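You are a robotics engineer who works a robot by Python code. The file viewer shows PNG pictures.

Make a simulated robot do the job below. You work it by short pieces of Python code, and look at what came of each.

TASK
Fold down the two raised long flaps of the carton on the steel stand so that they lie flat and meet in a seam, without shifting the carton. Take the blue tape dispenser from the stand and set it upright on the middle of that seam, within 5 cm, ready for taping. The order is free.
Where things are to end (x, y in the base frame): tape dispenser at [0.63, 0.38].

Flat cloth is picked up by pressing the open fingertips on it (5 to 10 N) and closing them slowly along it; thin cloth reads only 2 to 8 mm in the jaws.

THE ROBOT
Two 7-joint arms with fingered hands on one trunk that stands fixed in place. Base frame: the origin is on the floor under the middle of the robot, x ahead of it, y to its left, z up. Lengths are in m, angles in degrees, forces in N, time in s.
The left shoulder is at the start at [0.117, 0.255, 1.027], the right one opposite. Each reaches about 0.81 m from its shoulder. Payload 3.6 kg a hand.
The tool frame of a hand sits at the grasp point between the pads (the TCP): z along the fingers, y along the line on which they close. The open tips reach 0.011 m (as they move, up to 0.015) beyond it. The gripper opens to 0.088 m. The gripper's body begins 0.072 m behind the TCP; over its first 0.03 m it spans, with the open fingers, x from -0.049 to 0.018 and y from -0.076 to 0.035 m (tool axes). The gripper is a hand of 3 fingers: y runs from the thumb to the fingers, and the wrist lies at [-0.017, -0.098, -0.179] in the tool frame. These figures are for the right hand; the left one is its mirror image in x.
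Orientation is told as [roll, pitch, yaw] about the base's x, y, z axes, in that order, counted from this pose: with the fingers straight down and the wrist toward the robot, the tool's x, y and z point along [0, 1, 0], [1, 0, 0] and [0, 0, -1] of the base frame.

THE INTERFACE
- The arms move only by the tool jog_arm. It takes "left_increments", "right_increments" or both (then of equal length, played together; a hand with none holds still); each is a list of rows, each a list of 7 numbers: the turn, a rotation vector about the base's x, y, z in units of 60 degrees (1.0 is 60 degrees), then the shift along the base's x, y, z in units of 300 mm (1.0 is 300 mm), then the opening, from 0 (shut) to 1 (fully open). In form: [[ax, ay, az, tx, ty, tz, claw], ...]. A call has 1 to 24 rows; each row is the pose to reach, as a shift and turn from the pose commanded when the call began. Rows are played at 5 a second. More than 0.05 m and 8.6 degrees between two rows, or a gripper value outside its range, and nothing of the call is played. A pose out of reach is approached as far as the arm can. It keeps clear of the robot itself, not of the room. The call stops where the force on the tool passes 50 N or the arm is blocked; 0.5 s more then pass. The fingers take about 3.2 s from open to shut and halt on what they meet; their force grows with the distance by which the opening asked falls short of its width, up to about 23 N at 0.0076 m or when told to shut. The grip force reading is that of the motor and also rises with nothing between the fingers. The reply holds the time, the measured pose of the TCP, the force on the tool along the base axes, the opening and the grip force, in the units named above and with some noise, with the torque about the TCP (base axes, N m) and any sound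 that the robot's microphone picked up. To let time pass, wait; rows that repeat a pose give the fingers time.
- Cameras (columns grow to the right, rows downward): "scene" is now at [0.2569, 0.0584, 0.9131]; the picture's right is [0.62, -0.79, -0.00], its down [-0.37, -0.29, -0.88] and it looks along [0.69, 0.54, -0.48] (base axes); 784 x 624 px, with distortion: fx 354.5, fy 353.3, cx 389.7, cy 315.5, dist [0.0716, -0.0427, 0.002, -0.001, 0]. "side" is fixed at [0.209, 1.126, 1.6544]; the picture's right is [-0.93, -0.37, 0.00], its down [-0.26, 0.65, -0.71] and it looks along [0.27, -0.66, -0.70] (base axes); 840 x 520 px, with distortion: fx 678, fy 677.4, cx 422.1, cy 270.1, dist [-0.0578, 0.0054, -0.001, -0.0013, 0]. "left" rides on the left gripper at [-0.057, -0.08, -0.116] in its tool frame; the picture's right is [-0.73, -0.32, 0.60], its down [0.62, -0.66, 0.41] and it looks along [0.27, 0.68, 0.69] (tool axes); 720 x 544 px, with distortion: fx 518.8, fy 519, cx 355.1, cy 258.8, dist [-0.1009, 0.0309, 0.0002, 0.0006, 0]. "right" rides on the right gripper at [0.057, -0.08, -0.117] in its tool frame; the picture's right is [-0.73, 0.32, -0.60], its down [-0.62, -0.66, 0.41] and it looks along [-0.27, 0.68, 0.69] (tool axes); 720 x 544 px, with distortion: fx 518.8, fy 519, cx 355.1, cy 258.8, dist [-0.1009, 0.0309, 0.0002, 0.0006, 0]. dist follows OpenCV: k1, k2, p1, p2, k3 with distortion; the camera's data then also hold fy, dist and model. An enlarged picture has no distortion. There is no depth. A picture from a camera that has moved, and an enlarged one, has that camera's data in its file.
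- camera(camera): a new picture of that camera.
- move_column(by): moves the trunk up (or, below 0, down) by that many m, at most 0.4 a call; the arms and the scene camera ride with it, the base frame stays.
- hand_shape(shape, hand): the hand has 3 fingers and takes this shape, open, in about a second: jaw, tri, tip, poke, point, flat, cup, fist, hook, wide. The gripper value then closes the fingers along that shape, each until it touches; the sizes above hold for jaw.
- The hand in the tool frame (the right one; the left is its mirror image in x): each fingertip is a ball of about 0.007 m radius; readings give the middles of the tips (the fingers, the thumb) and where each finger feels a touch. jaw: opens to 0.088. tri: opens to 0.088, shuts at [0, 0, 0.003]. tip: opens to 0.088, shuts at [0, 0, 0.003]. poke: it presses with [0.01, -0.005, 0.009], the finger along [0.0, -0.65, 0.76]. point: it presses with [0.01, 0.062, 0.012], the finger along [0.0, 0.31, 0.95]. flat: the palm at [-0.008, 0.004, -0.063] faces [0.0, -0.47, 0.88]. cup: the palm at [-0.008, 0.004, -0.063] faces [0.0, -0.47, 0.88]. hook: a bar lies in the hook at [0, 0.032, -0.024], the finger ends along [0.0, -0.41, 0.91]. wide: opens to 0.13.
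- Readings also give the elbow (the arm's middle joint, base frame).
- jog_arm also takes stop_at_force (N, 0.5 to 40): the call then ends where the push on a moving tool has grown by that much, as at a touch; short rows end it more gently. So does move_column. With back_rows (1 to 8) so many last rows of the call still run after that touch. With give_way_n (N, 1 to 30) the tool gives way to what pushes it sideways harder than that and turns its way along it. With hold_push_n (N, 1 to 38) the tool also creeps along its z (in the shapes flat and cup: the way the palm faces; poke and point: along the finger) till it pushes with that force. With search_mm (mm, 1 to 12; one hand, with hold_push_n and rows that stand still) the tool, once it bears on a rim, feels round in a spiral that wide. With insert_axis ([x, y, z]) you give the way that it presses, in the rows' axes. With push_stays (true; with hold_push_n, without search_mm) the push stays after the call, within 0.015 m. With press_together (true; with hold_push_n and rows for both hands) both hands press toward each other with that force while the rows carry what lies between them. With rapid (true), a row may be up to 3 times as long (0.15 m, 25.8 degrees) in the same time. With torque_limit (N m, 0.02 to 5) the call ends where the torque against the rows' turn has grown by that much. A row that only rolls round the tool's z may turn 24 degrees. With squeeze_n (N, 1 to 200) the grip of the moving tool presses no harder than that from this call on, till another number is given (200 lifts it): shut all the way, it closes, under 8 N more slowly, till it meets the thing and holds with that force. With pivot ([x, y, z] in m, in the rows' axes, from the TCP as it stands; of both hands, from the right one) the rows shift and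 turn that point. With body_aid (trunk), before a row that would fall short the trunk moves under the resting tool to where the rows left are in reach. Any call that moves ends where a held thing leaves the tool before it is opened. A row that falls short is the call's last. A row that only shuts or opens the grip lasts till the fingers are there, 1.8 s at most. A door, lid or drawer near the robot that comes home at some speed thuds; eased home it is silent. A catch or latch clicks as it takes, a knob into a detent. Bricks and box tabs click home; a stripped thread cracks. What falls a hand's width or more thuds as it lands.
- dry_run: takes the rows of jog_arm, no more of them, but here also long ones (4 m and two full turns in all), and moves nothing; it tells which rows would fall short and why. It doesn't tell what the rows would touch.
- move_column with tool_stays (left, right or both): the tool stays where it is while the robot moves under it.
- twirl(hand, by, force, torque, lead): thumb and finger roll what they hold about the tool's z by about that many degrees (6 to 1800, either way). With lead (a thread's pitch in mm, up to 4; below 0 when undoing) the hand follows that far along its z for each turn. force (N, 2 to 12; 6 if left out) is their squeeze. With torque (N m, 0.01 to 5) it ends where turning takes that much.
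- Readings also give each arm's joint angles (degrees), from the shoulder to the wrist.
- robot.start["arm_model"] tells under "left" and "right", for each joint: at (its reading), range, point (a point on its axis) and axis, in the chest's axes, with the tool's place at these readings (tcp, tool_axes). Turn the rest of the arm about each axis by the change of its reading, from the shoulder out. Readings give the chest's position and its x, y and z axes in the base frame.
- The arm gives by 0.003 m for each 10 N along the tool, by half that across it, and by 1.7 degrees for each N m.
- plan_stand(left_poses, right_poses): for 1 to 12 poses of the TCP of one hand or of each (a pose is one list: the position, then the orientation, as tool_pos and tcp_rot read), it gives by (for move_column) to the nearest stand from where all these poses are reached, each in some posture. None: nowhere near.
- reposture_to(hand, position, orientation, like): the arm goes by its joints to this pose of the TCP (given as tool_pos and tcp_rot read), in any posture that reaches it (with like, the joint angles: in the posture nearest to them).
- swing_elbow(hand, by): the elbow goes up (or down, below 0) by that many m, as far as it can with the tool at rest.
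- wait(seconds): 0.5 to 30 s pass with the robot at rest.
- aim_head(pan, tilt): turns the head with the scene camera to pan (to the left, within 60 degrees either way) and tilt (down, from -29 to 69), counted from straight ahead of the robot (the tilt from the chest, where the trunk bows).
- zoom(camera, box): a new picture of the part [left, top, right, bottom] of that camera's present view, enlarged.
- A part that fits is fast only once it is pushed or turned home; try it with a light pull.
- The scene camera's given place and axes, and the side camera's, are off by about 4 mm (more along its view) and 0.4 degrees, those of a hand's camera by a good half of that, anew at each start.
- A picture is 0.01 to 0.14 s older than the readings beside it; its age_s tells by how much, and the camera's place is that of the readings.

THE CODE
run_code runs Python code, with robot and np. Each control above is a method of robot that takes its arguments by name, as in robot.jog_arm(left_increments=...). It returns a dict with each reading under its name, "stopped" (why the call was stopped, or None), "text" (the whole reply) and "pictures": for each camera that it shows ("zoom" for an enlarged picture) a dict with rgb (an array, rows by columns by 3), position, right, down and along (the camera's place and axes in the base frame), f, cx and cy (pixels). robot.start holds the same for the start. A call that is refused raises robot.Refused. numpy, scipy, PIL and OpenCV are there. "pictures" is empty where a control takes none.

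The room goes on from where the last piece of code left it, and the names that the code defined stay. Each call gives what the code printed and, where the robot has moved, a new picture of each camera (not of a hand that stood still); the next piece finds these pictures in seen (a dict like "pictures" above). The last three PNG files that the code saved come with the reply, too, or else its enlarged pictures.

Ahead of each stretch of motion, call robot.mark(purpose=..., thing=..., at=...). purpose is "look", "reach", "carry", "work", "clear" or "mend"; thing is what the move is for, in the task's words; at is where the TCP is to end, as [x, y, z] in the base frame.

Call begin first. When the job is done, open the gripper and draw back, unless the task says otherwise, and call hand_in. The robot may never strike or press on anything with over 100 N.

Request:
begin()

```text
The code runs in /workdir/runs/start0.
t: 0.0
left_tool_pos: [0.3473, 0.456, 1.0208]
left_tcp_rot: [-0.2, 0.1, -0.1]
left_force: [0.7, 0.2, 0.4]
left_wrist_torque: [0.0, 0.01, -0.01]
left_opening: 0.0879
left_grasp_force: 0.1
left_shape: jaw
left_fingertips: [[-0.0099, 0.0512, 0.0032], [0.0092, 0.0503, 0.0037], [0.0, -0.0509, 0.0014]]
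left_joint angles: [-2.5, 73.5, 74.7, 130.2, 95.1, -110.8, 25.9]
left_elbow: [0.1056, 0.5627, 0.9682]
right_tool_pos: [0.412, 0.0359, 0.9808]
right_tcp_rot: [-0.1, 0.1, 0.0]
right_force: [0.4, 0.2, 0.1]
right_wrist_torque: [-0.02, -0.02, -0.03]
right_opening: 0.0878
right_grasp_force: 0.0
right_shape: jaw
right_fingertips: [[0.0106, 0.0511, 0.0034], [-0.0095, 0.0505, 0.003], [0.0003, -0.051, 0.0006]]
right_joint angles: [118.3, 3.4, -73.4, 117.9, -105.1, 113.5, -72.1]
right_elbow: [0.4208, -0.2447, 1.1086]
trunk travel left (down, up): [-0.174, 0.584]
chest position: [0.1021, 0.0021, 1.0311]
chest axes: [[0.9666, -0.0002, -0.2565], [-0.0002, 1.0, -0.0015], [0.2565, 0.0015, 0.9666]]
head pan, tilt: [38.2, 28.2]
at 0 s; pictures: scene, right, left, side
```

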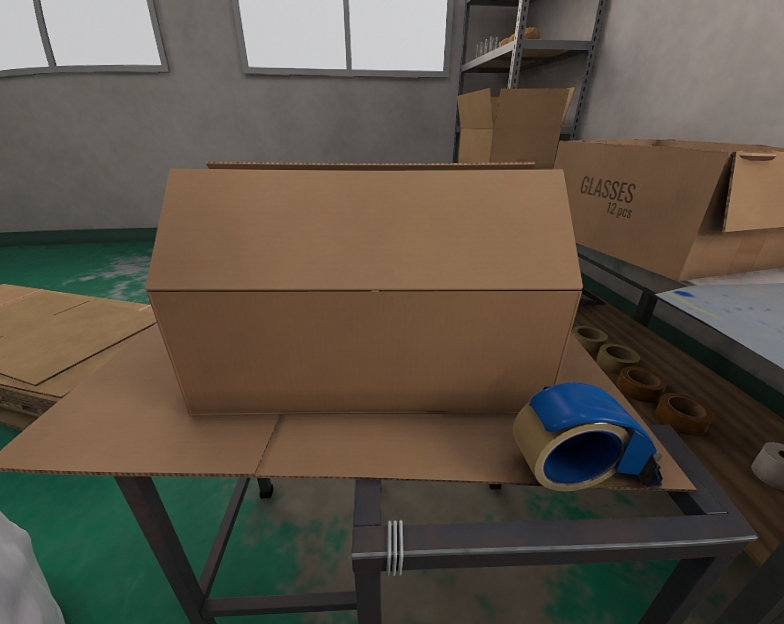

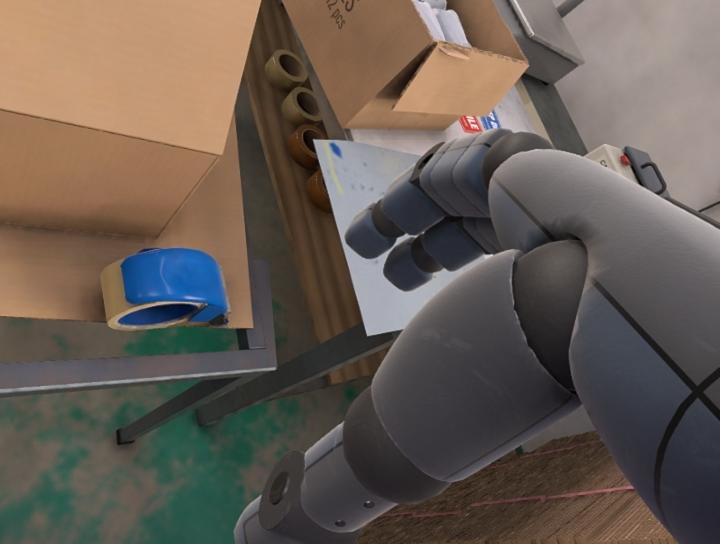

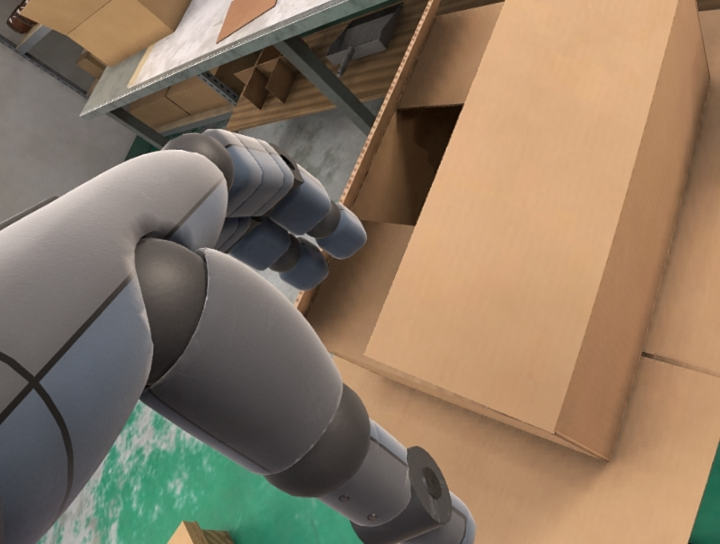

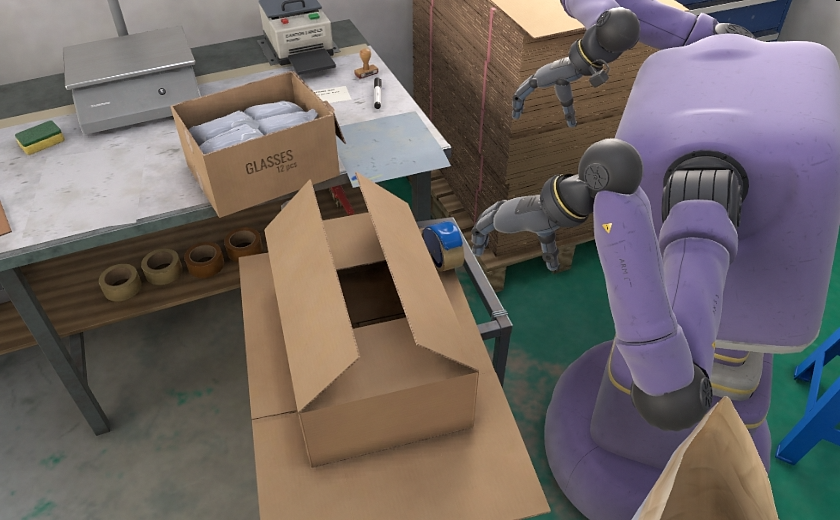

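```python
import cv2
from PIL import Image
S=robot.start
print(S.keys())
P0=S['pictures']
for k,p in P0.items():
    print(k,{a:(b if a!='rgb' else b.shape) for a,b in p.items()})
    Image.fromarray(p['rgb']).save(f'start_{k}.png')
print(S['arm_model'])
z1=robot.zoom(camera='side',box=[220,150,540,490])
z2=robot.zoom(camera='scene',box=[490,360,700,510])
z3=robot.zoom(camera='side',box=[390,190,510,290])
for z in (z1,z2,z3):
    p=z['pictures']['zoom'];print({a:(b if a!='rgb' else b.shape) for a,b in p.items()})
for i,z in enumerate((z1,z2,z3)): Image.fromarray(z['pictures']['zoom']['rgb']).save(f'z{i}.png')
```

```text
dict_keys(['stopped', 'text', 't', 'left_tool_pos', 'left_tcp_rot', 'left_force', 'left_wrist_torque', 'left_opening', 'left_grasp_force', 'left_shape', 'left_fingertips', 'left_joint angles', 'left_elbow', 'right_tool_pos', 'right_tcp_rot', 'right_force', 'right_wrist_torque', 'right_opening', 'right_grasp_force', 'right_shape', 'right_fingertips', 'right_joint angles', 'right_elbow', 'trunk travel left (down, up)', 'chest position', 'chest axes', 'head pan, tilt', 'pictures', 'arm_model'])
scene {'position': array([0.2569, 0.0584, 0.9131]), 'right': array([ 0.6184, -0.7859, -0.001 ]), 'down': array([-0.3747, -0.2937, -0.8794]), 'along': array([ 0.6908,  0.5442, -0.4761]), 'f': 354.5, 'cx': 389.7, 'cy': 315.5, 'fy': 353.3, 'dist': array([ 0.0716, -0.0427,  0.002 , -0.001 ,  0.    ]), 'model': 'radial', 'age_s': 0.042, 'rgb': (624, 784, 3)}
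right {'position': array([0.3336, 0.0934, 1.0976]), 'right': array([ 0.3191, -0.7333,  0.6003]), 'down': array([-0.6649, -0.6246, -0.4096]), 'along': array([ 0.6753, -0.2684, -0.6869]), 'f': 518.8, 'cx': 355.1, 'cy': 258.8, 'fy': 519.0, 'dist': array([-0.1009,  0.0309,  0.0002,  0.0006,  0.    ]), 'model': 'radial', 'age_s': 0.023, 'rgb': (544, 720, 3)}
left {'position': array([0.2658, 0.398 , 1.1377]), 'right': array([-0.3181, -0.7358, -0.5979]), 'down': array([-0.6654,  0.6224, -0.412 ]), 'along': array([ 0.6753,  0.2667, -0.6876]), 'f': 518.8, 'cx': 355.1, 'cy': 258.8, 'fy': 519.0, 'dist': array([-0.1009,  0.0309,  0.0002,  0.0006,  0.    ]), 'model': 'radial', 'age_s': 0.044, 'rgb': (544, 720, 3)}
side {'position': array([0.209 , 1.126 , 1.6544]), 'right': array([-0.9273, -0.3742,  0.    ]), 'down': array([-0.2631,  0.6519, -0.7113]), 'along': array([ 0.2662, -0.6596, -0.7029]), 'f': 678.0, 'cx': 422.1, 'cy': 270.1, 'fy': 677.4, 'dist': array([-0.0578,  0.0054, -0.001 , -0.0013,  0.    ]), 'model': 'radial', 'age_s': 0.043, 'rgb': (520, 840, 3)}
{'left': {'at': [-2.54, 73.46, 74.75, 130.2, 95.13, -110.82, 25.91], 'range': [[-66.0, 170.0], [-23.0, 147.0], [-147.0, 147.0], [2.0, 144.0], [-164.0, 164.0], [-115.0, 115.0], [-172.0, 172.0]], 'point': [[0.0161, 0.1851, 0.0005], [0.0161, 0.2531, 0.0006], [0.015, 0.3429, -0.0259], [0.0211, 0.5603, -0.0611], [0.0484, 0.549, 0.031], [0.0949, 0.4687, 0.2034], [0.1382, 0.4687, 0.1696]], 'axis': [[0.0004, -1.0, -0.0014], [0.9992, 0.0004, -0.0409], [0.012, -0.959, 0.283], [0.9537, -0.0741, -0.2915], [-0.2373, 0.4101, -0.8806], [-0.2693, -0.8988, -0.346], [-0.7881, -0.0008, 0.6156]], 'slides': [False, False, False, False, False, False, False], 'tcp': [0.2357, 0.4522, 0.0559], 'tool_axes': [[0.0004, 1.0, 0.0018], [0.9659, -0.0008, 0.2589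], [0.2589, 0.0016, -0.9659]]}, 'right': {'at': [118.29, 3.44, -73.35, 117.94, -105.11, 113.47, -72.12], 'range': [[-66.0, 170.0], [-23.0, 147.0], [-147.0, 147.0], [2.0, 144.0], [-164.0, 164.0], [-115.0, 115.0], [-172.0, 172.0]], 'point': [[0.0163, -0.1881, 0.0], [0.0163, -0.2561, -0.0001], [0.0984, -0.2618, 0.0444], [0.2875, -0.2471, 0.1566], [0.264, -0.1551, 0.175], [0.1685, 0.0158, 0.1798], [0.2119, 0.0158, 0.146]], 'axis': [[0.0004, -1.0, -0.0014], [0.477, 0.0014, -0.8789], [0.8773, -0.0604, 0.4761], [-0.472, -0.2874, 0.8334], [-0.4875, 0.8728, 0.0248], [-0.5861, -0.306, -0.7503], [0.7878, 0.0013, -0.6159]], 'slides': [False, False, False, False, False, False, False], 'tcp': [0.3093, 0.0328, 0.0323], 'tool_axes': [[-0.0004, 1.0, 0.0016], [0.966, -0.0001, 0.2585], [0.2585, 0.0017, -0.966]]}}
{'position': array([0.209 , 1.126 , 1.6544]), 'right': array([-0.9273, -0.3742,  0.    ]), 'down': array([-0.2631,  0.6519, -0.7113]), 'along': array([ 0.2662, -0.6596, -0.7029]), 'f': 1024.9, 'cx': 484.3, 'cy': 182.6, 'age_s': 0.043, 'rgb': (519, 840, 3)}
{'position': array([0.2569, 0.0584, 0.9131]), 'right': array([ 0.6184, -0.7859, -0.001 ]), 'down': array([-0.3747, -0.2937, -0.8794]), 'along': array([ 0.6908,  0.5442, -0.4761]), 'f': 1364.0, 'cx': -378.3, 'cy': -134.6, 'age_s': 0.042, 'rgb': (630, 784, 3)}
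{'position': array([0.209 , 1.126 , 1.6544]), 'right': array([-0.9273, -0.3742,  0.    ]), 'down': array([-0.2631,  0.6519, -0.7113]), 'along': array([ 0.2662, -0.6596, -0.7029]), 'f': 3512.1, 'cx': 274.7, 'cy': 415.9, 'age_s': 0.043, 'rgb': (519, 840, 3)}
at 0 s; pictures: z0.png, z1.png, z2.png
```

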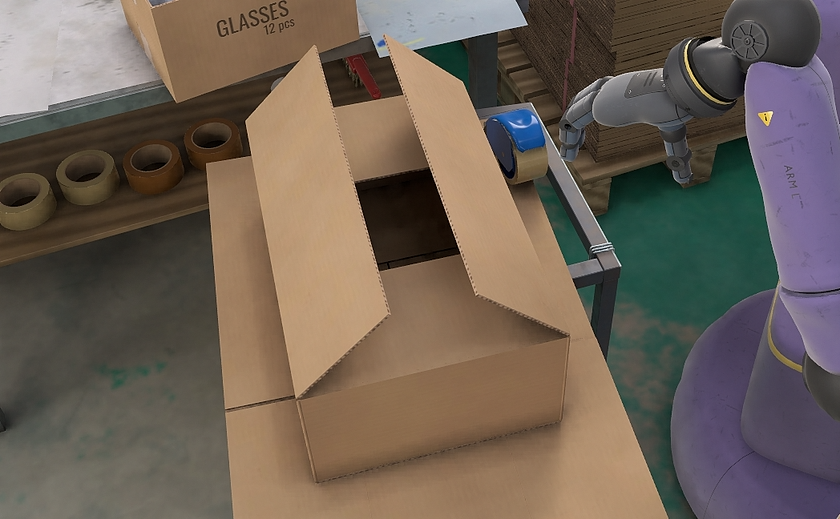

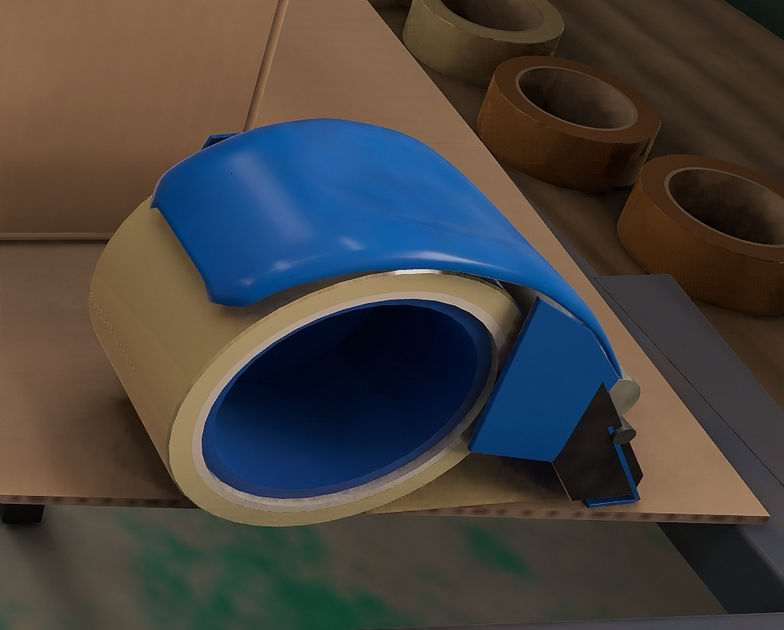

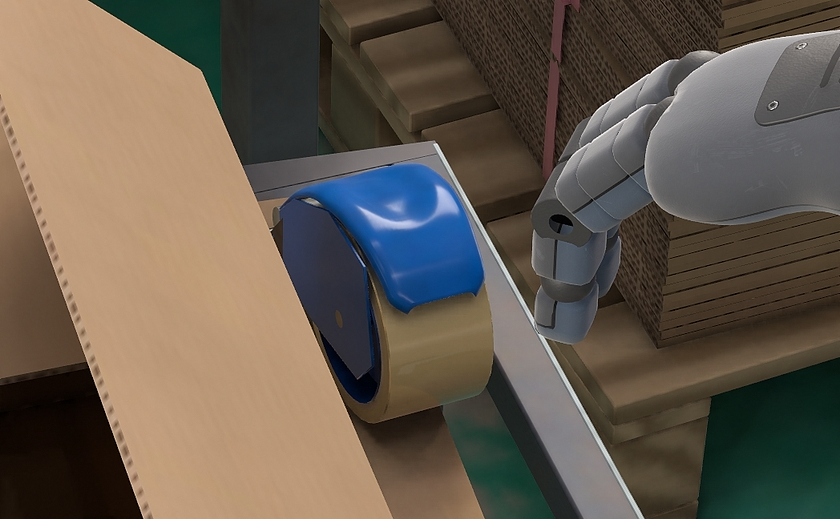

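```python
from scipy.spatial.transform import Rotation as Rot
from scipy.optimize import least_squares
np.set_printoptions(precision=4,suppress=True,linewidth=160)
def KD(p):
    K=np.array([[p['f'],0,p['cx']],[0,p.get('fy',p['f']),p['cy']],[0,0,1.]]);D=np.array(p.get('dist',np.zeros(5)),float);return K,D
def ray(p,uv):
    K,D=KD(p);n=cv2.undistortPoints(np.array([[uv]],float),K,D)[0,0]
    d=n[0]*np.array(p['right'])+n[1]*np.array(p['down'])+np.array(p['along']);return np.array(p['position']),d/np.linalg.norm(d)
def proj(p,X):
    K,D=KD(p);X=np.atleast_2d(X)-p['position'];c=np.stack([X@p['right'],X@p['down'],X@p['along']],1)
    return cv2.projectPoints(c,np.zeros(3),np.zeros(3),K,D)[0][:,0]
def tri(obs):
    A=np.zeros((3,3));b=np.zeros(3);R=[ray(p,uv) for p,uv in obs]
    for o,d in R:
        M=np.eye(3)-np.outer(d,d);A+=M;b+=M@o
    X=np.linalg.solve(A,b);return X,[round(float(np.linalg.norm(np.cross(X-o,d))),4) for o,d in R]
def onz(p,uv,z):
    o,d=ray(p,uv);return o+d*(z-o[2])/d[2]
sc,si,le,ri=P0['scene'],P0['side'],P0['left'],P0['right']
Z1=z1['pictures']['zoom'];Z2=z2['pictures']['zoom'];Z3=z3['pictures']['zoom']
pts={
'near hinge L':[(sc,(147,290)),(Z1,(569,335)),(le,(555,433))],
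'near hinge R':[(sc,(582,290)),(Z1,(464,83)),(ri,(222,155))],
'near tip L':[(sc,(169,169)),(Z1,(477,294)),(le,(364,355))],
'near tip R':[(sc,(563,169)),(Z1,(385,35))],
'far tip L':[(sc,(207,163)),(Z1,(389,314))],
'far tip R':[(sc,(535,162.5)),(Z1,(316,45))],
'near bot L':[(sc,(190,415)),(Z1,(562,422)),(le,(609,460))],
}
for k,o in pts.items(): print(k,*tri(o))
```

```text
near hinge L [0.3756 0.4673 0.7584] [0.0043, 0.0008, 0.0045]
near hinge R [0.6504 0.1139 0.7597] [0.002, 0.0033, 0.0048]
near tip L [0.4554 0.5309 0.864 ] [0.0043, 0.0016, 0.0039]
near tip R [0.7295 0.1781 0.8629] [0.0016, 0.0016]
far tip L [0.5255 0.5872 0.8624] [0.0014, 0.0014]
far tip R [0.8003 0.2325 0.863 ] [0.0, 0.0]
near bot L [0.3758 0.4672 0.5864] [0.0058, 0.0016, 0.0073]
at 0 s; pictures: none, as the robot has not moved
```

```python
z4=robot.zoom(camera='right',box=[80,220,260,350]);Z4=z4['pictures']['zoom']
z5=robot.zoom(camera='side',box=[410,205,480,280]);Z5=z5['pictures']['zoom']
z6=robot.zoom(camera='left',box=[280,0,720,480]);Z6=z6['pictures']['zoom']
for i,z in enumerate((Z4,Z5,Z6)): Image.fromarray(z['rgb']).save(f'z{i}.png')
```

```text
at 0 s; pictures: z0.png, z1.png, z2.png
```

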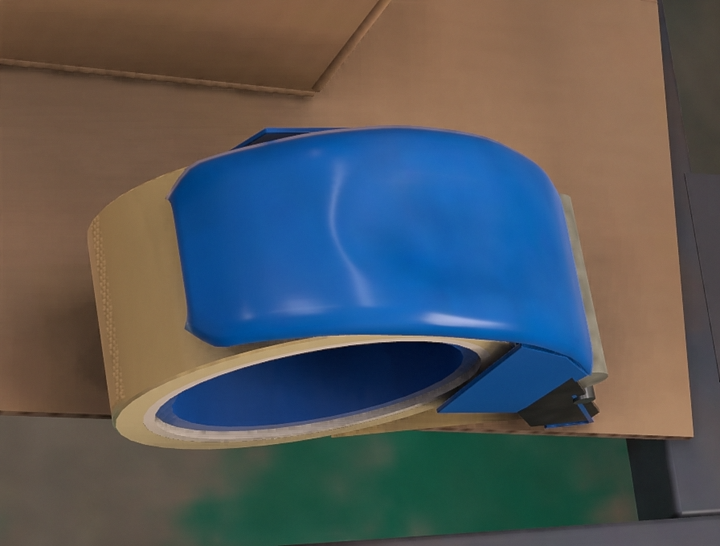

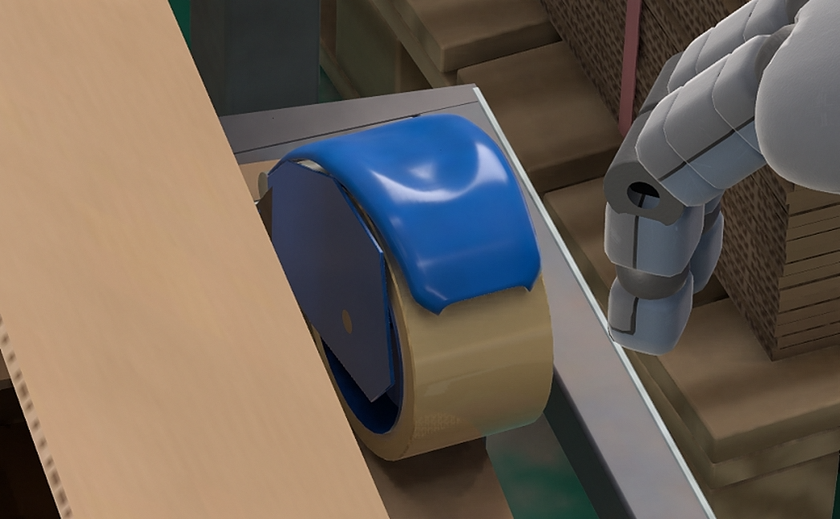

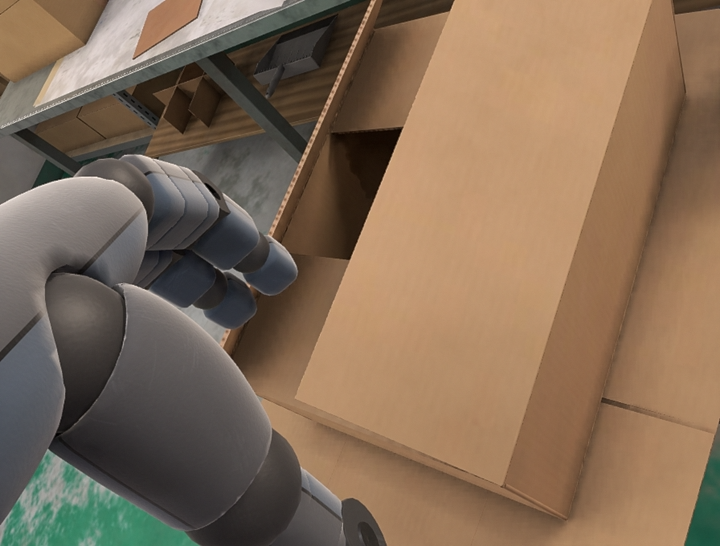

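```python
pts={
'hood rear far corner':[(Z2,(152,206)),(Z4,(168,198)),(Z5,(439,314))],
'hood rear near corner':[(Z2,(210,300)),(Z4,(186,328)),(Z5,(531,292))],
'plate corner':[(Z2,(210,136)),(Z4,(266,129)),(Z5,(380,252))],
'near plate top':[(Z2,(538,296)),(Z4,(520,345))],
'near plate bottom':[(Z2,(471,451)),(Z4,(439,411))],
'black corner':[(Z2,(553,461)),(Z4,(517,413))],
'black top':[(Z2,(603,383)),(Z4,(573,379))],
'foot':[(Z2,(638,501)),(Z4,(592,423))],
'roller':[(Z2,(626,395)),(Z4,(596,379))],
'sheet corner':[(Z2,(770,517)),(Z4,(693,436))],
'frame corner':[(sc,(757,537)),(ri,(276,368)),(Z5,(476,86))],
'carton bot R':[(Z4,(316,94)),(Z6,(686,96))],
}
T={}
for k,o in pts.items():
    T[k],e=tri(o);print(k,T[k],e)
# fit the near face circle of roll
e2=[(167,450),(185,495),(230,520),(280,526),(350,514),(420,489),(178,405),(210,355),(260,315)]
e4=[(114,420),(130,439),(170,448),(230,448),(300,439),(380,423),(130,399),(175,375),(240,352)]
i2=[(203,445),(225,485),(280,497),(350,484),(420,450),(470,405),(492,355),(470,315),(410,299),(330,316),(260,357),(220,400)]
i4=[(156,416),(190,430),(250,429),(330,417),(410,395),(460,375),(481,356),(450,343),(380,342),(300,352),(220,377),(175,398)]
def res(x):
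    c=x[:3];a=np.array([np.cos(x[3]),np.sin(x[3]),0]);out=[]
    for p,L,r in((Z2,e2,x[4]),(Z4,e4,x[4]),(Z2,i2,x[5]),(Z4,i4,x[5])):
        for uv in L:
            o,d=ray(p,uv);X=o+d*((c-o)@a)/(d@a);out.append(np.linalg.norm(X-c)-r)
    return out
f=least_squares(res,[0.52,0.08,0.64,0.6,0.05,0.04]);print(f.x,np.degrees(f.x[3]),np.abs(f.fun).max())
```

```text
hood rear far corner [0.5595 0.1193 0.664 ] [0.0022, 0.0053, 0.0036]
hood rear near corner [0.5373 0.0975 0.6623] [0.0025, 0.0058, 0.0039]
plate corner [0.5811 0.1133 0.6768] [0.0025, 0.005, 0.003]
near plate top [0.5938 0.0345 0.6554] [0.0022, 0.0022]
near plate bottom [0.5995 0.034  0.5928] [0.0023, 0.0023]
black corner [0.6159 0.0152 0.5872] [0.0024, 0.0024]
black top [0.6161 0.0127 0.6196] [0.0023, 0.0023]
foot [ 0.6404 -0.0089  0.5647] [0.0027, 0.0027]
roller [0.6253 0.006  0.6115] [0.0023, 0.0023]
sheet corner [ 0.6577 -0.0384  0.5645] [0.0033, 0.0033]
frame corner [ 0.6178 -0.0822  0.5797] [0.0042, 0.0067, 0.0032]
carton bot R [0.6633 0.1161 0.5772] [0.0021, 0.0021]
[0.5818 0.0636 0.6045 0.7966 0.0503 0.0374] 45.64068509023977 0.006548880708805514
at 0 s; pictures: none, as the robot has not moved
```

```python
def crops(items,fn,w=12,s=8,cols=6):
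    tiles=[]
    for name,p,uv in items:
        im=p['rgb'];M=np.array([[s,0,-(uv[0]-w)*s],[0,s,-(uv[1]-w)*s]],float)
        t=cv2.warpAffine(im,M,(2*w*s,2*w*s),flags=cv2.INTER_CUBIC).copy()
        cv2.drawMarker(t,(w*s,w*s),(0,255,0),cv2.MARKER_CROSS,12,1);cv2.putText(t,name,(2,12),0,0.42,(255,255,0),1);tiles.append(t)
    while len(tiles)%cols: tiles.append(np.zeros_like(tiles[0]))
    Image.fromarray(np.vstack([np.hstack(tiles[i:i+cols]) for i in range(0,len(tiles),cols)])).save(fn)
PIC=dict(sc=sc,si=si,le=le,ri=ri,Z1=Z1,Z2=Z2,Z3=Z3,Z4=Z4,Z5=Z5,Z6=Z6)
CAM=dict(sc=0,si=1,le=2,ri=3,Z1=1,Z2=0,Z3=1,Z4=3,Z5=1,Z6=2)
OBS={
'nhL':[('sc',(147,290)),('Z1',(569,335)),('Z6',(506,486))],
'nhR':[('sc',(582,290)),('Z3',(202,70)),('ri',(222,155))],
'ntL':[('sc',(169,169)),('Z1',(477,294)),('Z6',(295,397))],
'ntR':[('sc',(563,169)),('Z1',(385,35))],
'ftL':[('sc',(207,163)),('Z1',(389,314))],
'ftR':[('sc',(535,162.5)),('Z1',(316,45))],
'nbL':[('sc',(190,415)),('Z1',(562,422)),('Z6',(567,519))],
'nbR':[('Z4',(316,94)),('Z6',(686,96))],
'frame':[('sc',(757,537)),('ri',(276,368)),('Z5',(476,86))],
'frameL':[('sc',(353,556)),('Z1',(621,266))],
'sheet':[('Z2',(770,517)),('Z4',(693,436))],
'hf':[('Z2',(152,206)),('Z4',(168,198)),('Z5',(439,314))],
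'hn':[('Z2',(210,300)),('Z4',(186,328)),('Z5',(531,292))],
'pc':[('Z2',(210,136)),('Z4',(266,129)),('Z5',(380,252))],
'npt':[('Z2',(538,296)),('Z4',(520,345))],
'npb':[('Z2',(471,451)),('Z4',(439,411))],
'bc':[('Z2',(553,461)),('Z4',(517,413))],
'bt':[('Z2',(603,383)),('Z4',(573,379))],
'foot':[('Z2',(638,501)),('Z4',(592,423))],
}
crops([(k+' '+c,PIC[c],uv) for k,o in OBS.items() for c,uv in o],'c.png',cols=7)
```

```text
at 0 s; pictures: c.png
```

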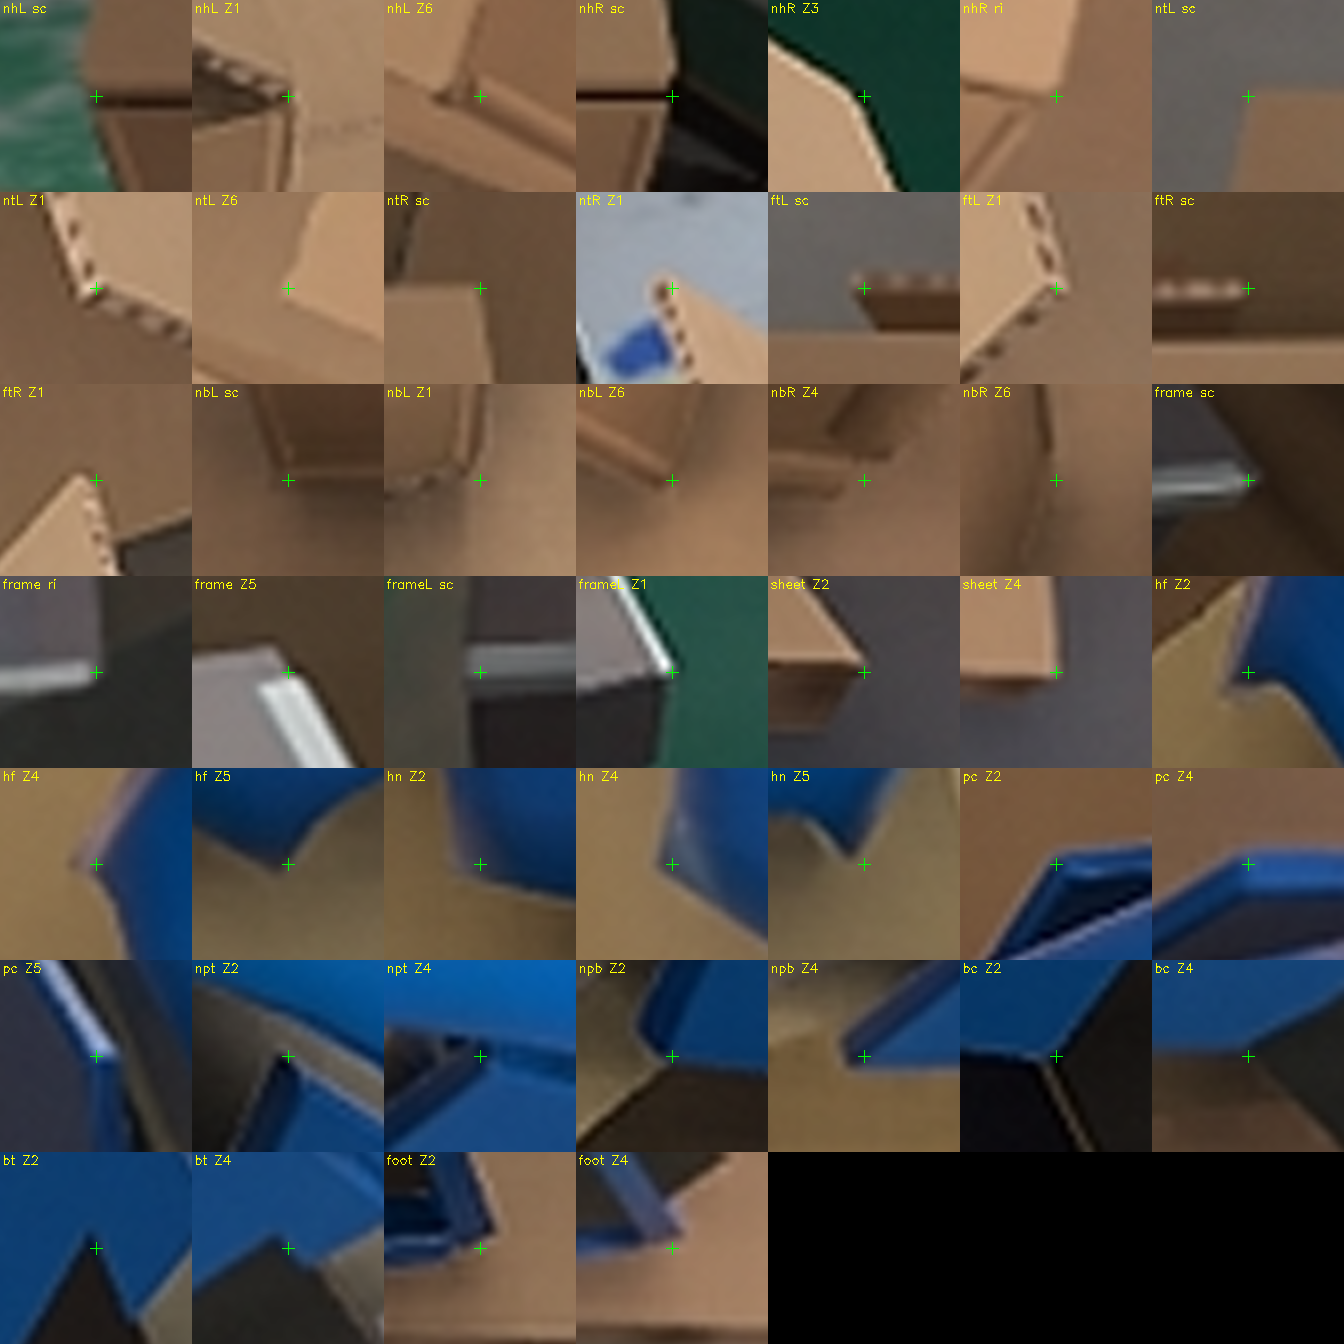

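```python
OBS={
'nhL':[('sc',(145.5,288.5)),('Z1',(569,334)),('Z6',(504,483))],
'nhR':[('sc',(582.5,288.5)),('Z3',(201,69.5)),('ri',(222.3,154))],
'ntL':[('sc',(169,168.5)),('Z1',(476.5,293.5)),('Z6',(294.5,397.5))],
'ntR':[('sc',(563,168.7)),('Z1',(384.5,33.5))],
'ftL':[('sc',(206,161.5)),('Z1',(388.5,313.5))],
'ftR':[('sc',(535,162)),('Z1',(314.3,44.3))],
'nbL':[('sc',(189,414.7)),('Z1',(561,421.5)),('Z6',(566.3,519.5))],
'nbR':[('Z4',(318,93)),('Z6',(685.5,94))],
'frame':[('sc',(757.7,537)),('ri',(276.3,368.3)),('Z5',(475.5,86))],
'frameL':[('sc',(351.7,555.5)),('Z1',(620.5,265.5))],
'sheet':[('Z2',(770,516)),('Z4',(693.3,436))],
'hf':[('Z2',(149.5,208)),('Z4',(165.5,198)),('Z5',(437.5,314.5))],
'hn':[('Z2',(208,300.5)),('Z4',(184.5,328.5)),('Z5',(529.5,291.3))],
'pc':[('Z2',(210,134.5)),('Z4',(265,127.5)),('Z5',(380,252))],
'npt':[('Z2',(540,298)),('Z4',(521.5,345.5))],
'npb':[('Z2',(470.5,452)),('Z4',(437.5,412))],
'bc':[('Z2',(552,461.5)),('Z4',(516,412))],
'bt':[('Z2',(602.5,381.3)),('Z4',(571.5,377.5))],
'foot':[('Z2',(640,499)),('Z4',(593.5,421.3))],
}
def adj(p,c):
    q=dict(p);R=Rot.from_rotvec(c[3:]).as_matrix();q['position']=p['position']+c[:3]
    for k in('right','down','along'):q[k]=R@p[k]
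    return q
keys=list(OBS)
X0=np.array([tri([(PIC[c],uv) for c,uv in OBS[k]])[0] for k in keys])
def resid(x):
    C=x[:24].reshape(4,6);X=dict(zip(keys,x[24:].reshape(-1,3)));out=[]
    Q={c:adj(PIC[c],C[CAM[c]]) for c in PIC}
    for k in keys:
        for c,uv in OBS[k]:
            dist=np.linalg.norm(X[k]-Q[c]['position']);sig=np.hypot(0.5,0.0006*Q[c]['f']/dist)
            out+=list((proj(Q[c],X[k])[0]-uv)/sig)
    for i,s in enumerate((1,1,.6,.6)):
        out+=list(C[i,:3]/(0.004*s))+list(C[i,3:]/np.radians(0.35*s))
    for a,b in(('nhL','nhR'),('ntL','ntR'),('ftL','ftR'),('nbL','nbR'),('frame','frameL'),('nbL','sheet'),('hf','hn')): out.append((X[a][2]-X[b][2])/0.001)
    out+=list((X['nhL']-X['nbL'])[:2]/0.002)+list((X['nhR']-X['nbR'])[:2]/0.002)
    return np.array(out)
f=least_squares(resid,np.r_[np.zeros(24),X0.ravel()],x_scale=0.01)
CC=f.x[:24].reshape(4,6);X=dict(zip(keys,f.x[24:].reshape(-1,3)))
print(CC[:,:3],np.degrees(CC[:,3:]),np.sqrt(np.mean(f.fun**2)))
for k in keys:print(k,X[k])
Q={c:adj(PIC[c],CC[CAM[c]]) for c in PIC}
print('mid tips',(X['ntL']+X['ntR']+X['ftL']+X['ftR'])/4)
def res(x):
    c=x[:3];a=np.array([np.cos(x[3]),np.sin(x[3]),0]);out=[]
    for p,L,r in((Q['Z2'],e2,x[4]),(Q['Z4'],e4,x[4]),(Q['Z2'],i2,x[5]),(Q['Z4'],i4,x[5])):
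        for uv in L:
            o,d=ray(p,uv);Y=o+d*((c-o)@a)/(d@a);out.append(np.linalg.norm(Y-c)-r)
    return out
g=least_squares(res,[0.52,0.08,0.64,0.6,0.05,0.04]);print(g.x,np.degrees(g.x[3]),np.abs(g.fun).max())
for n_,uv in (('far hinge L',(296,399)),('far hinge R',(246,121))): print(n_,onz(Q['Z1'],uv,X['nhL'][2]))
```

```text
[[ 0.0094  0.0026 -0.007 ]
 [ 0.0015 -0.0012 -0.0015]
 [-0.0025  0.0006  0.0035]
 [-0.0014 -0.0012 -0.0004]] [[ 0.1891 -0.3464 -0.1643]
 [-0.0351  0.043   0.3237]
 [-0.1996  0.0576 -0.1136]
 [-0.1013  0.175   0.0206]] 0.48557268043844876
nhL [0.3806 0.4653 0.7568]
nhR [0.6565 0.1138 0.7571]
ntL [0.4614 0.5307 0.8606]
ntR [0.7371 0.1781 0.8608]
ftL [0.5322 0.5852 0.8602]
ftR [0.8094 0.2333 0.8605]
nbL [0.3806 0.4665 0.5847]
nbR [0.6578 0.114  0.5844]
frame [ 0.6221 -0.0817  0.5778]
frameL [0.3869 0.1964 0.5776]
sheet [ 0.6417 -0.0321  0.5841]
hf [0.5628 0.1197 0.6617]
hn [0.5403 0.0979 0.6613]
pc [0.5845 0.1136 0.6752]
npt [0.5843 0.0359 0.6658]
npb [0.5859 0.0364 0.6107]
bc [0.603  0.0186 0.6039]
bt [0.604  0.0163 0.6341]
foot [ 0.6263 -0.0045  0.5838]
mid tips [0.635  0.3818 0.8605]
[0.5648 0.0646 0.6278 0.7929 0.0465 0.0346] 45.428162564075244 0.004946862277500921
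far hinge L [0.6127 0.6505 0.7568]
far hinge R [0.89   0.2977 0.7568]
at 0 s; pictures: none, as the robot has not moved
```

```python
C=np.array([0.633,0.381,0.757]);th=np.radians(38.1)
n=np.array([np.cos(th),np.sin(th),0]);u=np.array([np.sin(th),-np.cos(th),0]);ez=np.array([0,0,1.])
def ps(name,**k):
    try:
        r=robot.plan_stand(**{a:[[float(v) for v in p] for p in b] for a,b in k.items()});print(name,'->',r['text'])
    except robot.Refused as e: print(name,'refused',e)
ps('L press',left_poses=[[*(C-0.15*u+0.12*ez),0,0,38],[*(C-0.15*u),0,0,38]])
ps('L press mid',left_poses=[[*(C+0.12*ez),0,0,38],[*(C),0,0,38]])
ps('L pick',left_poses=[[0.59,0.07,0.665,0,0,45],[0.59,0.07,0.88,0,0,45],[*(C+0.08*ez),0,0,38]])
ps('R pick',right_poses=[[0.59,0.07,0.665,0,0,45]])
for pit in (0,-15,-30,-45):
    ps(f'R place {pit}',right_poses=[[*(C+0.08*ez),0,pit,38]])
    ps(f'R press {pit}',right_poses=[[*(C+0.17*u),0,pit,38]])
```

```text
L press -> by: 0.0
L press mid -> by: 0.0
L pick -> by: 0.0
R pick -> by: -0.1
R place 0 -> by: None
R press 0 -> by: None
R place -15 -> by: None
R press -15 -> by: None
R place -30 -> by: None
R press -30 -> by: None
R place -45 -> by: None
R press -45 -> by: None
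at 0 s; pictures: scene, side
```

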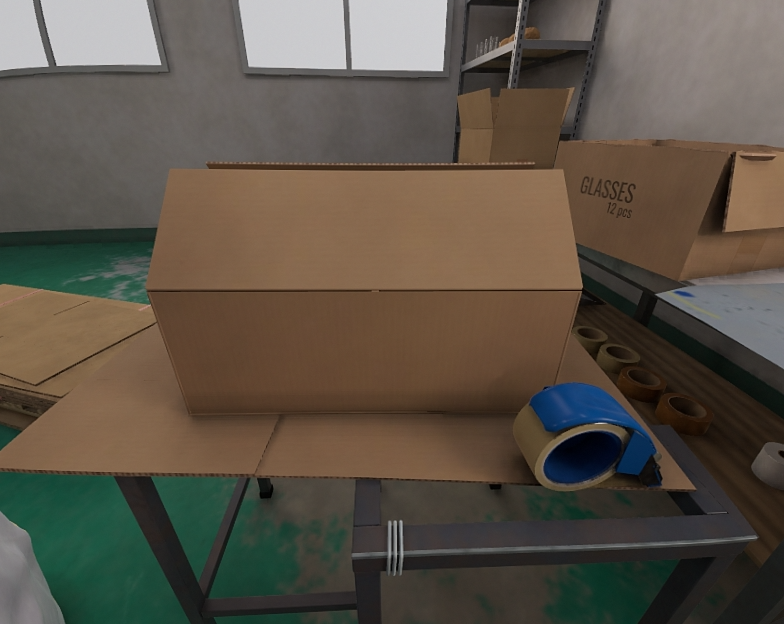

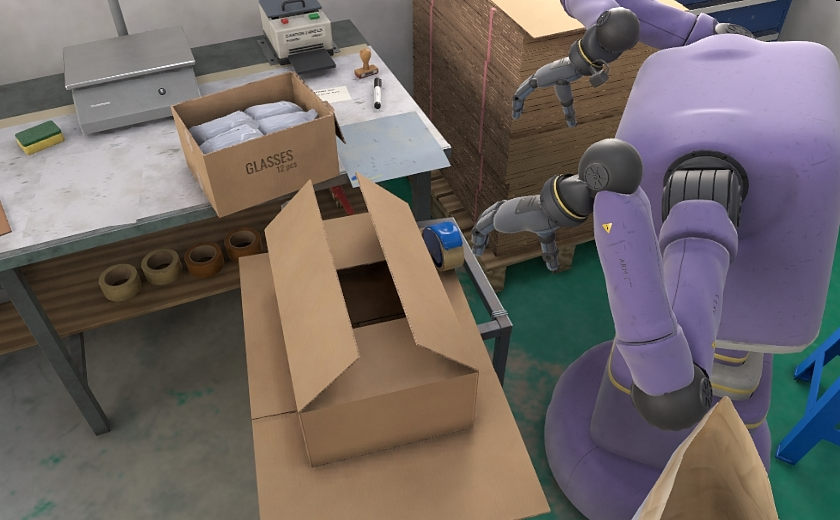

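```python
from scipy.interpolate import CubicSpline,PchipInterpolator
R0=np.array([[0,1,0],[1,0,0],[0,0,-1.]]).T
last=S
def E(rpy): return Rot.from_euler('xyz',rpy,degrees=True)
def row(hand,p,rpy,g,base=None):
    b=base or last
    rv=(E(rpy)*E(b[hand+'_tcp_rot']).inv()).as_rotvec(degrees=True)/60
    return [float(v) for v in (*rv,*((np.array(p)-b[hand+'_tool_pos'])/0.3),g)]
def path(hand,wps,N,g0,ease=True):
    # wps: list of (pos, rpy, grip); smooth curve from the present pose
    W=np.array([[*last[hand+'_tool_pos'],*last[hand+'_tcp_rot'],g0]]+[[*p,*r,g] for p,r,g in wps],float)
    d=np.maximum(np.linalg.norm(np.diff(W[:,:3],axis=0),axis=1),np.linalg.norm(np.diff(W[:,3:6],axis=0),axis=1)*0.005)
    s=np.r_[0,np.cumsum(d)]/d.sum();F=PchipInterpolator(s,W)
    t=np.arange(1,N+1)/N
    if ease: t=0.35*t+0.65*(3*t**2-2*t**3)
    V=F(t)
    return [row(hand,v[:3],v[3:6],float(np.clip(v[6],0,1))) for v in V],V
def steps(rows):
    A=np.vstack([np.zeros(7),rows]);D=np.diff(A,axis=0);return np.linalg.norm(D[:,3:6],axis=1).max()*0.3,np.linalg.norm(D[:,:3],axis=1).max()*60
def show(r,h='left'):
    print('t',r['t'],'stopped',r['stopped'])
    for k in r:
        if k.startswith(h+'_') or 'sound' in k or 'chest pos' in k: print(' ',k,r[k])
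a=np.array([np.cos(np.radians(45)),np.sin(np.radians(45)),0]);b=np.array([a[1],-a[0],0])
G=0.469*a+0.366*b+0.662*ez;print(G)
rows,V=path('left',[(C+0.14*ez,(0,0,38.1),1)],12,1);print(steps(rows))
rows+= [row('left',C+0.07*ez,(0,0,38.1),1),row('left',C,(0,0,38.1),1),row('left',C+0.06*ez,(0,0,38.1),1),row('left',G+0.14*ez,(0,0,45),1),row('left',G,(0,0,45),1),row('left',G+0.21*ez,(0,0,45),1),row('left',C+0.11*ez,(0,0,38),1)]
print(robot.dry_run(left_increments=rows)['text'])
```

```text
[0.5904 0.0728 0.662 ]
(np.float64(0.03512272535784474), np.float64(4.189232964964994))
left hand would fall short: row 16, 17, 18, 19 (row 16: joint 1, 2 at its end (1 is at the shoulder); short by 0.138 m and 3.0 degrees; another posture of the arm reaches the last pose; with body_aid the robot looks for a place from which the rows are in reach)
left fingertips at the last pose, as now bent (base frame): [[0.678, 0.403, 0.867], [0.666, 0.418, 0.867], [0.591, 0.348, 0.868]]
at 0 s; pictures: scene, side
```

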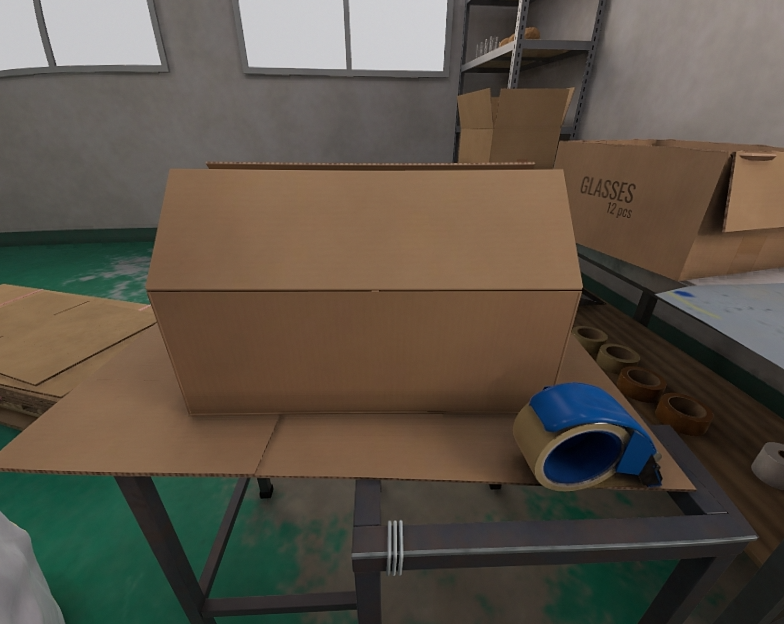

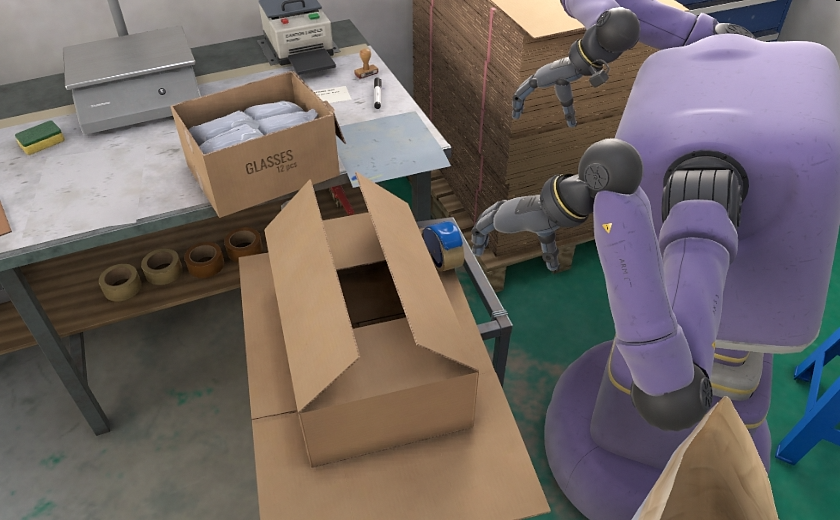

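```python
AM=S['arm_model']
def fk(hand,q,st=None):
    st=st or last;m=AM[hand];R=np.eye(3);t=np.zeros(3);pts=[]
    for i in range(7):
        p=np.array(m['point'][i]);ax=np.array(m['axis'][i]);pts.append(R@p+t)
        Ri=Rot.from_rotvec(ax/np.linalg.norm(ax)*np.radians(q[i]-m['at'][i])).as_matrix()
        t=R@(p-Ri@p)+t;R=R@Ri
    A=np.array(st['chest axes']).T;c=np.array(st['chest position'])
    return A@(R@m['tcp']+t)+c,A@R@np.array(m['tool_axes']).T,np.array(pts)@A.T+c
p,R,pts=fk('left',S['left_joint angles']);print(p,R,pts,sep='\n')
def ik(hand,p,rpy,q0,st=None,w=1e-5):
    Rt=E(rpy).as_matrix()@R0;rg=np.array(AM[hand]['range'])
    def r(q):
        P,R,_=fk(hand,q,st);return np.r_[P-p,0.3*Rot.from_matrix(R@Rt.T).as_rotvec(),w*(q-q0)]
    f=least_squares(r,np.clip(q0,rg[:,0]+.1,rg[:,1]-.1),bounds=(rg[:,0],rg[:,1]),max_nfev=60);return f.x,np.linalg.norm(f.fun[:6])
rng=np.random.default_rng(0);rg=np.array(AM['left']['range'])
for name,p,rpy in (('above',C+0.14*ez,(0,0,38)),('press',C,(0,0,38)),('preG',G+0.14*ez,(0,0,45)),('G',G,(0,0,45))):
    sol=[]
    for i in range(25):
        q,e=ik('left',p,rpy,rng.uniform(rg[:,0],rg[:,1]))
        if e<1e-3: sol.append(q)
    print(name)
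    for q in sorted(sol,key=lambda q:fk('left',q)[2][3][2]): print('  ',np.round(q),fk('left',q)[2][3].round(3))
```

```text
[0.3444 0.4543 1.0241]
[[ 0.0009  1.      0.0029]
 [ 1.     -0.0009  0.0009]
 [ 0.001   0.0029 -1.    ]]
[[0.1178 0.1872 1.0272]
 [0.1178 0.2552 1.0272]
 [0.1099 0.345  1.0018]
 [0.1068 0.5623 0.966 ]
 [0.1569 0.5511 1.048 ]
 [0.246  0.4709 1.2028]
 [0.2792 0.4709 1.159 ]]
above
   [  65.    1.   13.   98.  154.  110. -172.] [0.376 0.267 0.851]
   [  68.   36.  -22.   98.   20. -112.   48.] [0.342 0.429 0.893]
   [  87.   53.  -56.   98. -135.  100. -112.] [0.321 0.488 0.978]
   [  99.   56.  -74.   98. -128.   93. -106.] [0.315 0.499 1.017]
   [-66. 123.  86.  98.  59. -86.  79.] [0.31  0.501 1.057]
   [ 124.   56. -108.   98. -116.   80.  -98.] [0.307 0.498 1.086]
   [ 145.   48. -138.   98.   75.  -65.   88.] [0.304 0.472 1.155]
   [ -35.  132.   42.   98. -105.   65.  -92.] [0.304 0.472 1.155]
   [ 149.   43. -147.   98.   79.  -60.   90.] [0.304 0.457 1.178]
   [144. -23. 138.  98.  69.  26. 156.] [0.358 0.151 1.199]
   [144. -23. 138.  98.  69.  26. 156.] [0.358 0.151 1.199]
   [144. -23. 138.  98.  69.  26. 156.] [0.358 0.151 1.199]
   [ 144.  -23.  138.   98. -111.  -26.  -24.] [0.358 0.151 1.199]
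   [-25. 145.  21.  98.  86. -50.  91.] [0.306 0.424 1.211]
   [ 148.  -19.  144.   98. -121.  -21.  -18.] [0.353 0.169 1.215]
   [-24. 147.  19.  98. -92.  48. -89.] [0.307 0.418 1.217]
   [-24. 147.  19.  98.  88. -48.  91.] [0.307 0.417 1.217]
   [149. -17. 147.  98.  52.  18. 167.] [0.35  0.18  1.223]
press
   [ 48.  30. -16.  96.   9. -96.  48.] [0.293 0.405 0.815]
   [ 60. -23.  43.  96. 137.  77. 172.] [0.344 0.152 0.837]
   [ 52.  39. -28.  96.  18. -94.  58.] [0.292 0.44  0.844]
   [ 60.  47. -43.  96.  27. -90.  67.] [0.295 0.469 0.883]
   [  70.   52.  -57.   96. -146.   86. -105.] [0.3   0.486 0.918]
   [ 76.  54. -67.  96.  37. -83.  79.] [0.303 0.492 0.939]
   [ 95.  56. -93.  96.  46. -75.  88.] [0.313 0.497 0.992]
   [ 96.  56. -95.  96.  46. -74.  88.] [0.314 0.497 0.996]
   [  97.   56.  -96.   96. -134.   74.  -91.] [0.315 0.497 0.998]
   [-66. 127.  60.  96.  53. -66.  96.] [0.327 0.488 1.047]
   [ 119.   50. -128.   96.   55.  -62.   99.] [0.332 0.481 1.065]
   [ 121.   49. -131.   96.   56.  -61.  100.] [0.334 0.478 1.071]
   [-57. 132.  45.  96.  57. -59. 102.] [0.337 0.473 1.08 ]
   [ 129.   43. -145.   96. -119.   53.  -74.] [0.345 0.456 1.105]
   [125. -23. 137.  96. -71. -20. -53.] [0.402 0.152 1.109]
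   [130. -16. 147.  96. 113.  12. 115.] [0.402 0.182 1.136]
   [130. -16. 147.  96. 113.  12. 115.] [0.402 0.182 1.136]
   [-44. 147.  20.  96.  66. -42. 113.] [0.36  0.417 1.142]
   [-44. 147.  20.  96.  66. -42. 113.] [0.36  0.417 1.142]
   [-44. 147.  20.  96.  66. -42. 113.] [0.36  0.417 1.142]
preG
   [  51.  -21.  -24.   91.  -41. -115.   53.] [0.309 0.135 0.81 ]
   [  51.  -21.  -24.   91.  139.  115. -127.] [0.309 0.135 0.81 ]
   [  51.  -21.  -24.   91.  139.  115. -128.] [0.308 0.134 0.81 ]
   [  50.  -22.  -23.   91.  -44. -114.   51.] [0.304 0.127 0.81 ]
   [  50.  -23.  -22.   91.  -45. -113.   50.] [0.302 0.123 0.81 ]
   [  50.  -23.  -22.   91.  -45. -113.   50.] [0.302 0.123 0.81 ]
   [  50.  -23.  -22.   91.  -45. -113.   50.] [0.302 0.123 0.81 ]
   [  50.  -23.  -22.   91.  -45. -113.   50.] [0.302 0.123 0.81 ]
   [  50.  -23.  -22.   91.  -45. -113.   50.] [0.302 0.123 0.81 ]
   [  50.  -23.  -22.   91.  135.  113. -130.] [0.302 0.123 0.811]
   [  90.   11.  -80.   91.   41. -115.  113.] [0.42  0.289 0.952]
   [  90.   11.  -80.   91.   41. -115.  113.] [0.42  0.289 0.952]
   [  90.   11.  -80.   91.   41. -115.  113.] [0.42  0.289 0.952]
   [ 110.   11. -105.   91.   65.  -97.  126.] [0.429 0.285 1.05 ]
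   [ 120.    7. -117.   91.   75.  -87.  130.] [0.423 0.267 1.095]
   [ 121.    6. -119.   91. -103.   85.  -50.] [0.422 0.263 1.103]
   [ 140.  -12. -147.   91.  -76.   57.  -50.] [0.377 0.174 1.184]
   [ 140.  -12. -147.   91.  -76.   57.  -50.] [0.377 0.174 1.184]
G
   [  37.  -23.  -18.   81.  133.   92. -120.] [0.25  0.126 0.774]
   [ 37. -23. -18.  81. -47. -92.  60.] [0.25  0.125 0.774]
   [ 37. -23. -18.  81. -47. -92.  60.] [0.25  0.125 0.774]
   [ 37. -23. -18.  81. -47. -92.  60.] [0.25  0.125 0.775]
   [  49.   -3.  -45.   81.  -16. -105.   82.] [0.31  0.217 0.783]
   [  67.    8.  -73.   81. -164.  105.  -75.] [0.371 0.27  0.843]
   [  77.   10.  -88.   81. -149.  101.  -64.] [0.396 0.278 0.885]
   [ 80.  10. -91.  81.  34. -99. 118.] [0.402 0.278 0.897]
   [  97.    6. -115.   81. -125.   86.  -49.] [0.426 0.26  0.972]
   [  98.    5. -117.   81. -123.   85.  -48.] [0.427 0.257 0.977]
   [ 102.    3. -123.   81. -118.   81.  -46.] [0.429 0.247 0.995]
   [ 103.    2. -124.   81.   63.  -80.  135.] [0.43  0.244 1.   ]
   [ 105.    0. -128.   81. -113.   76.  -44.] [0.43  0.234 1.013]
   [ 116.  -11. -146.   81.  -97.   61.  -39.] [0.421 0.182 1.061]
at 0 s; pictures: none, as the robot has not moved
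```

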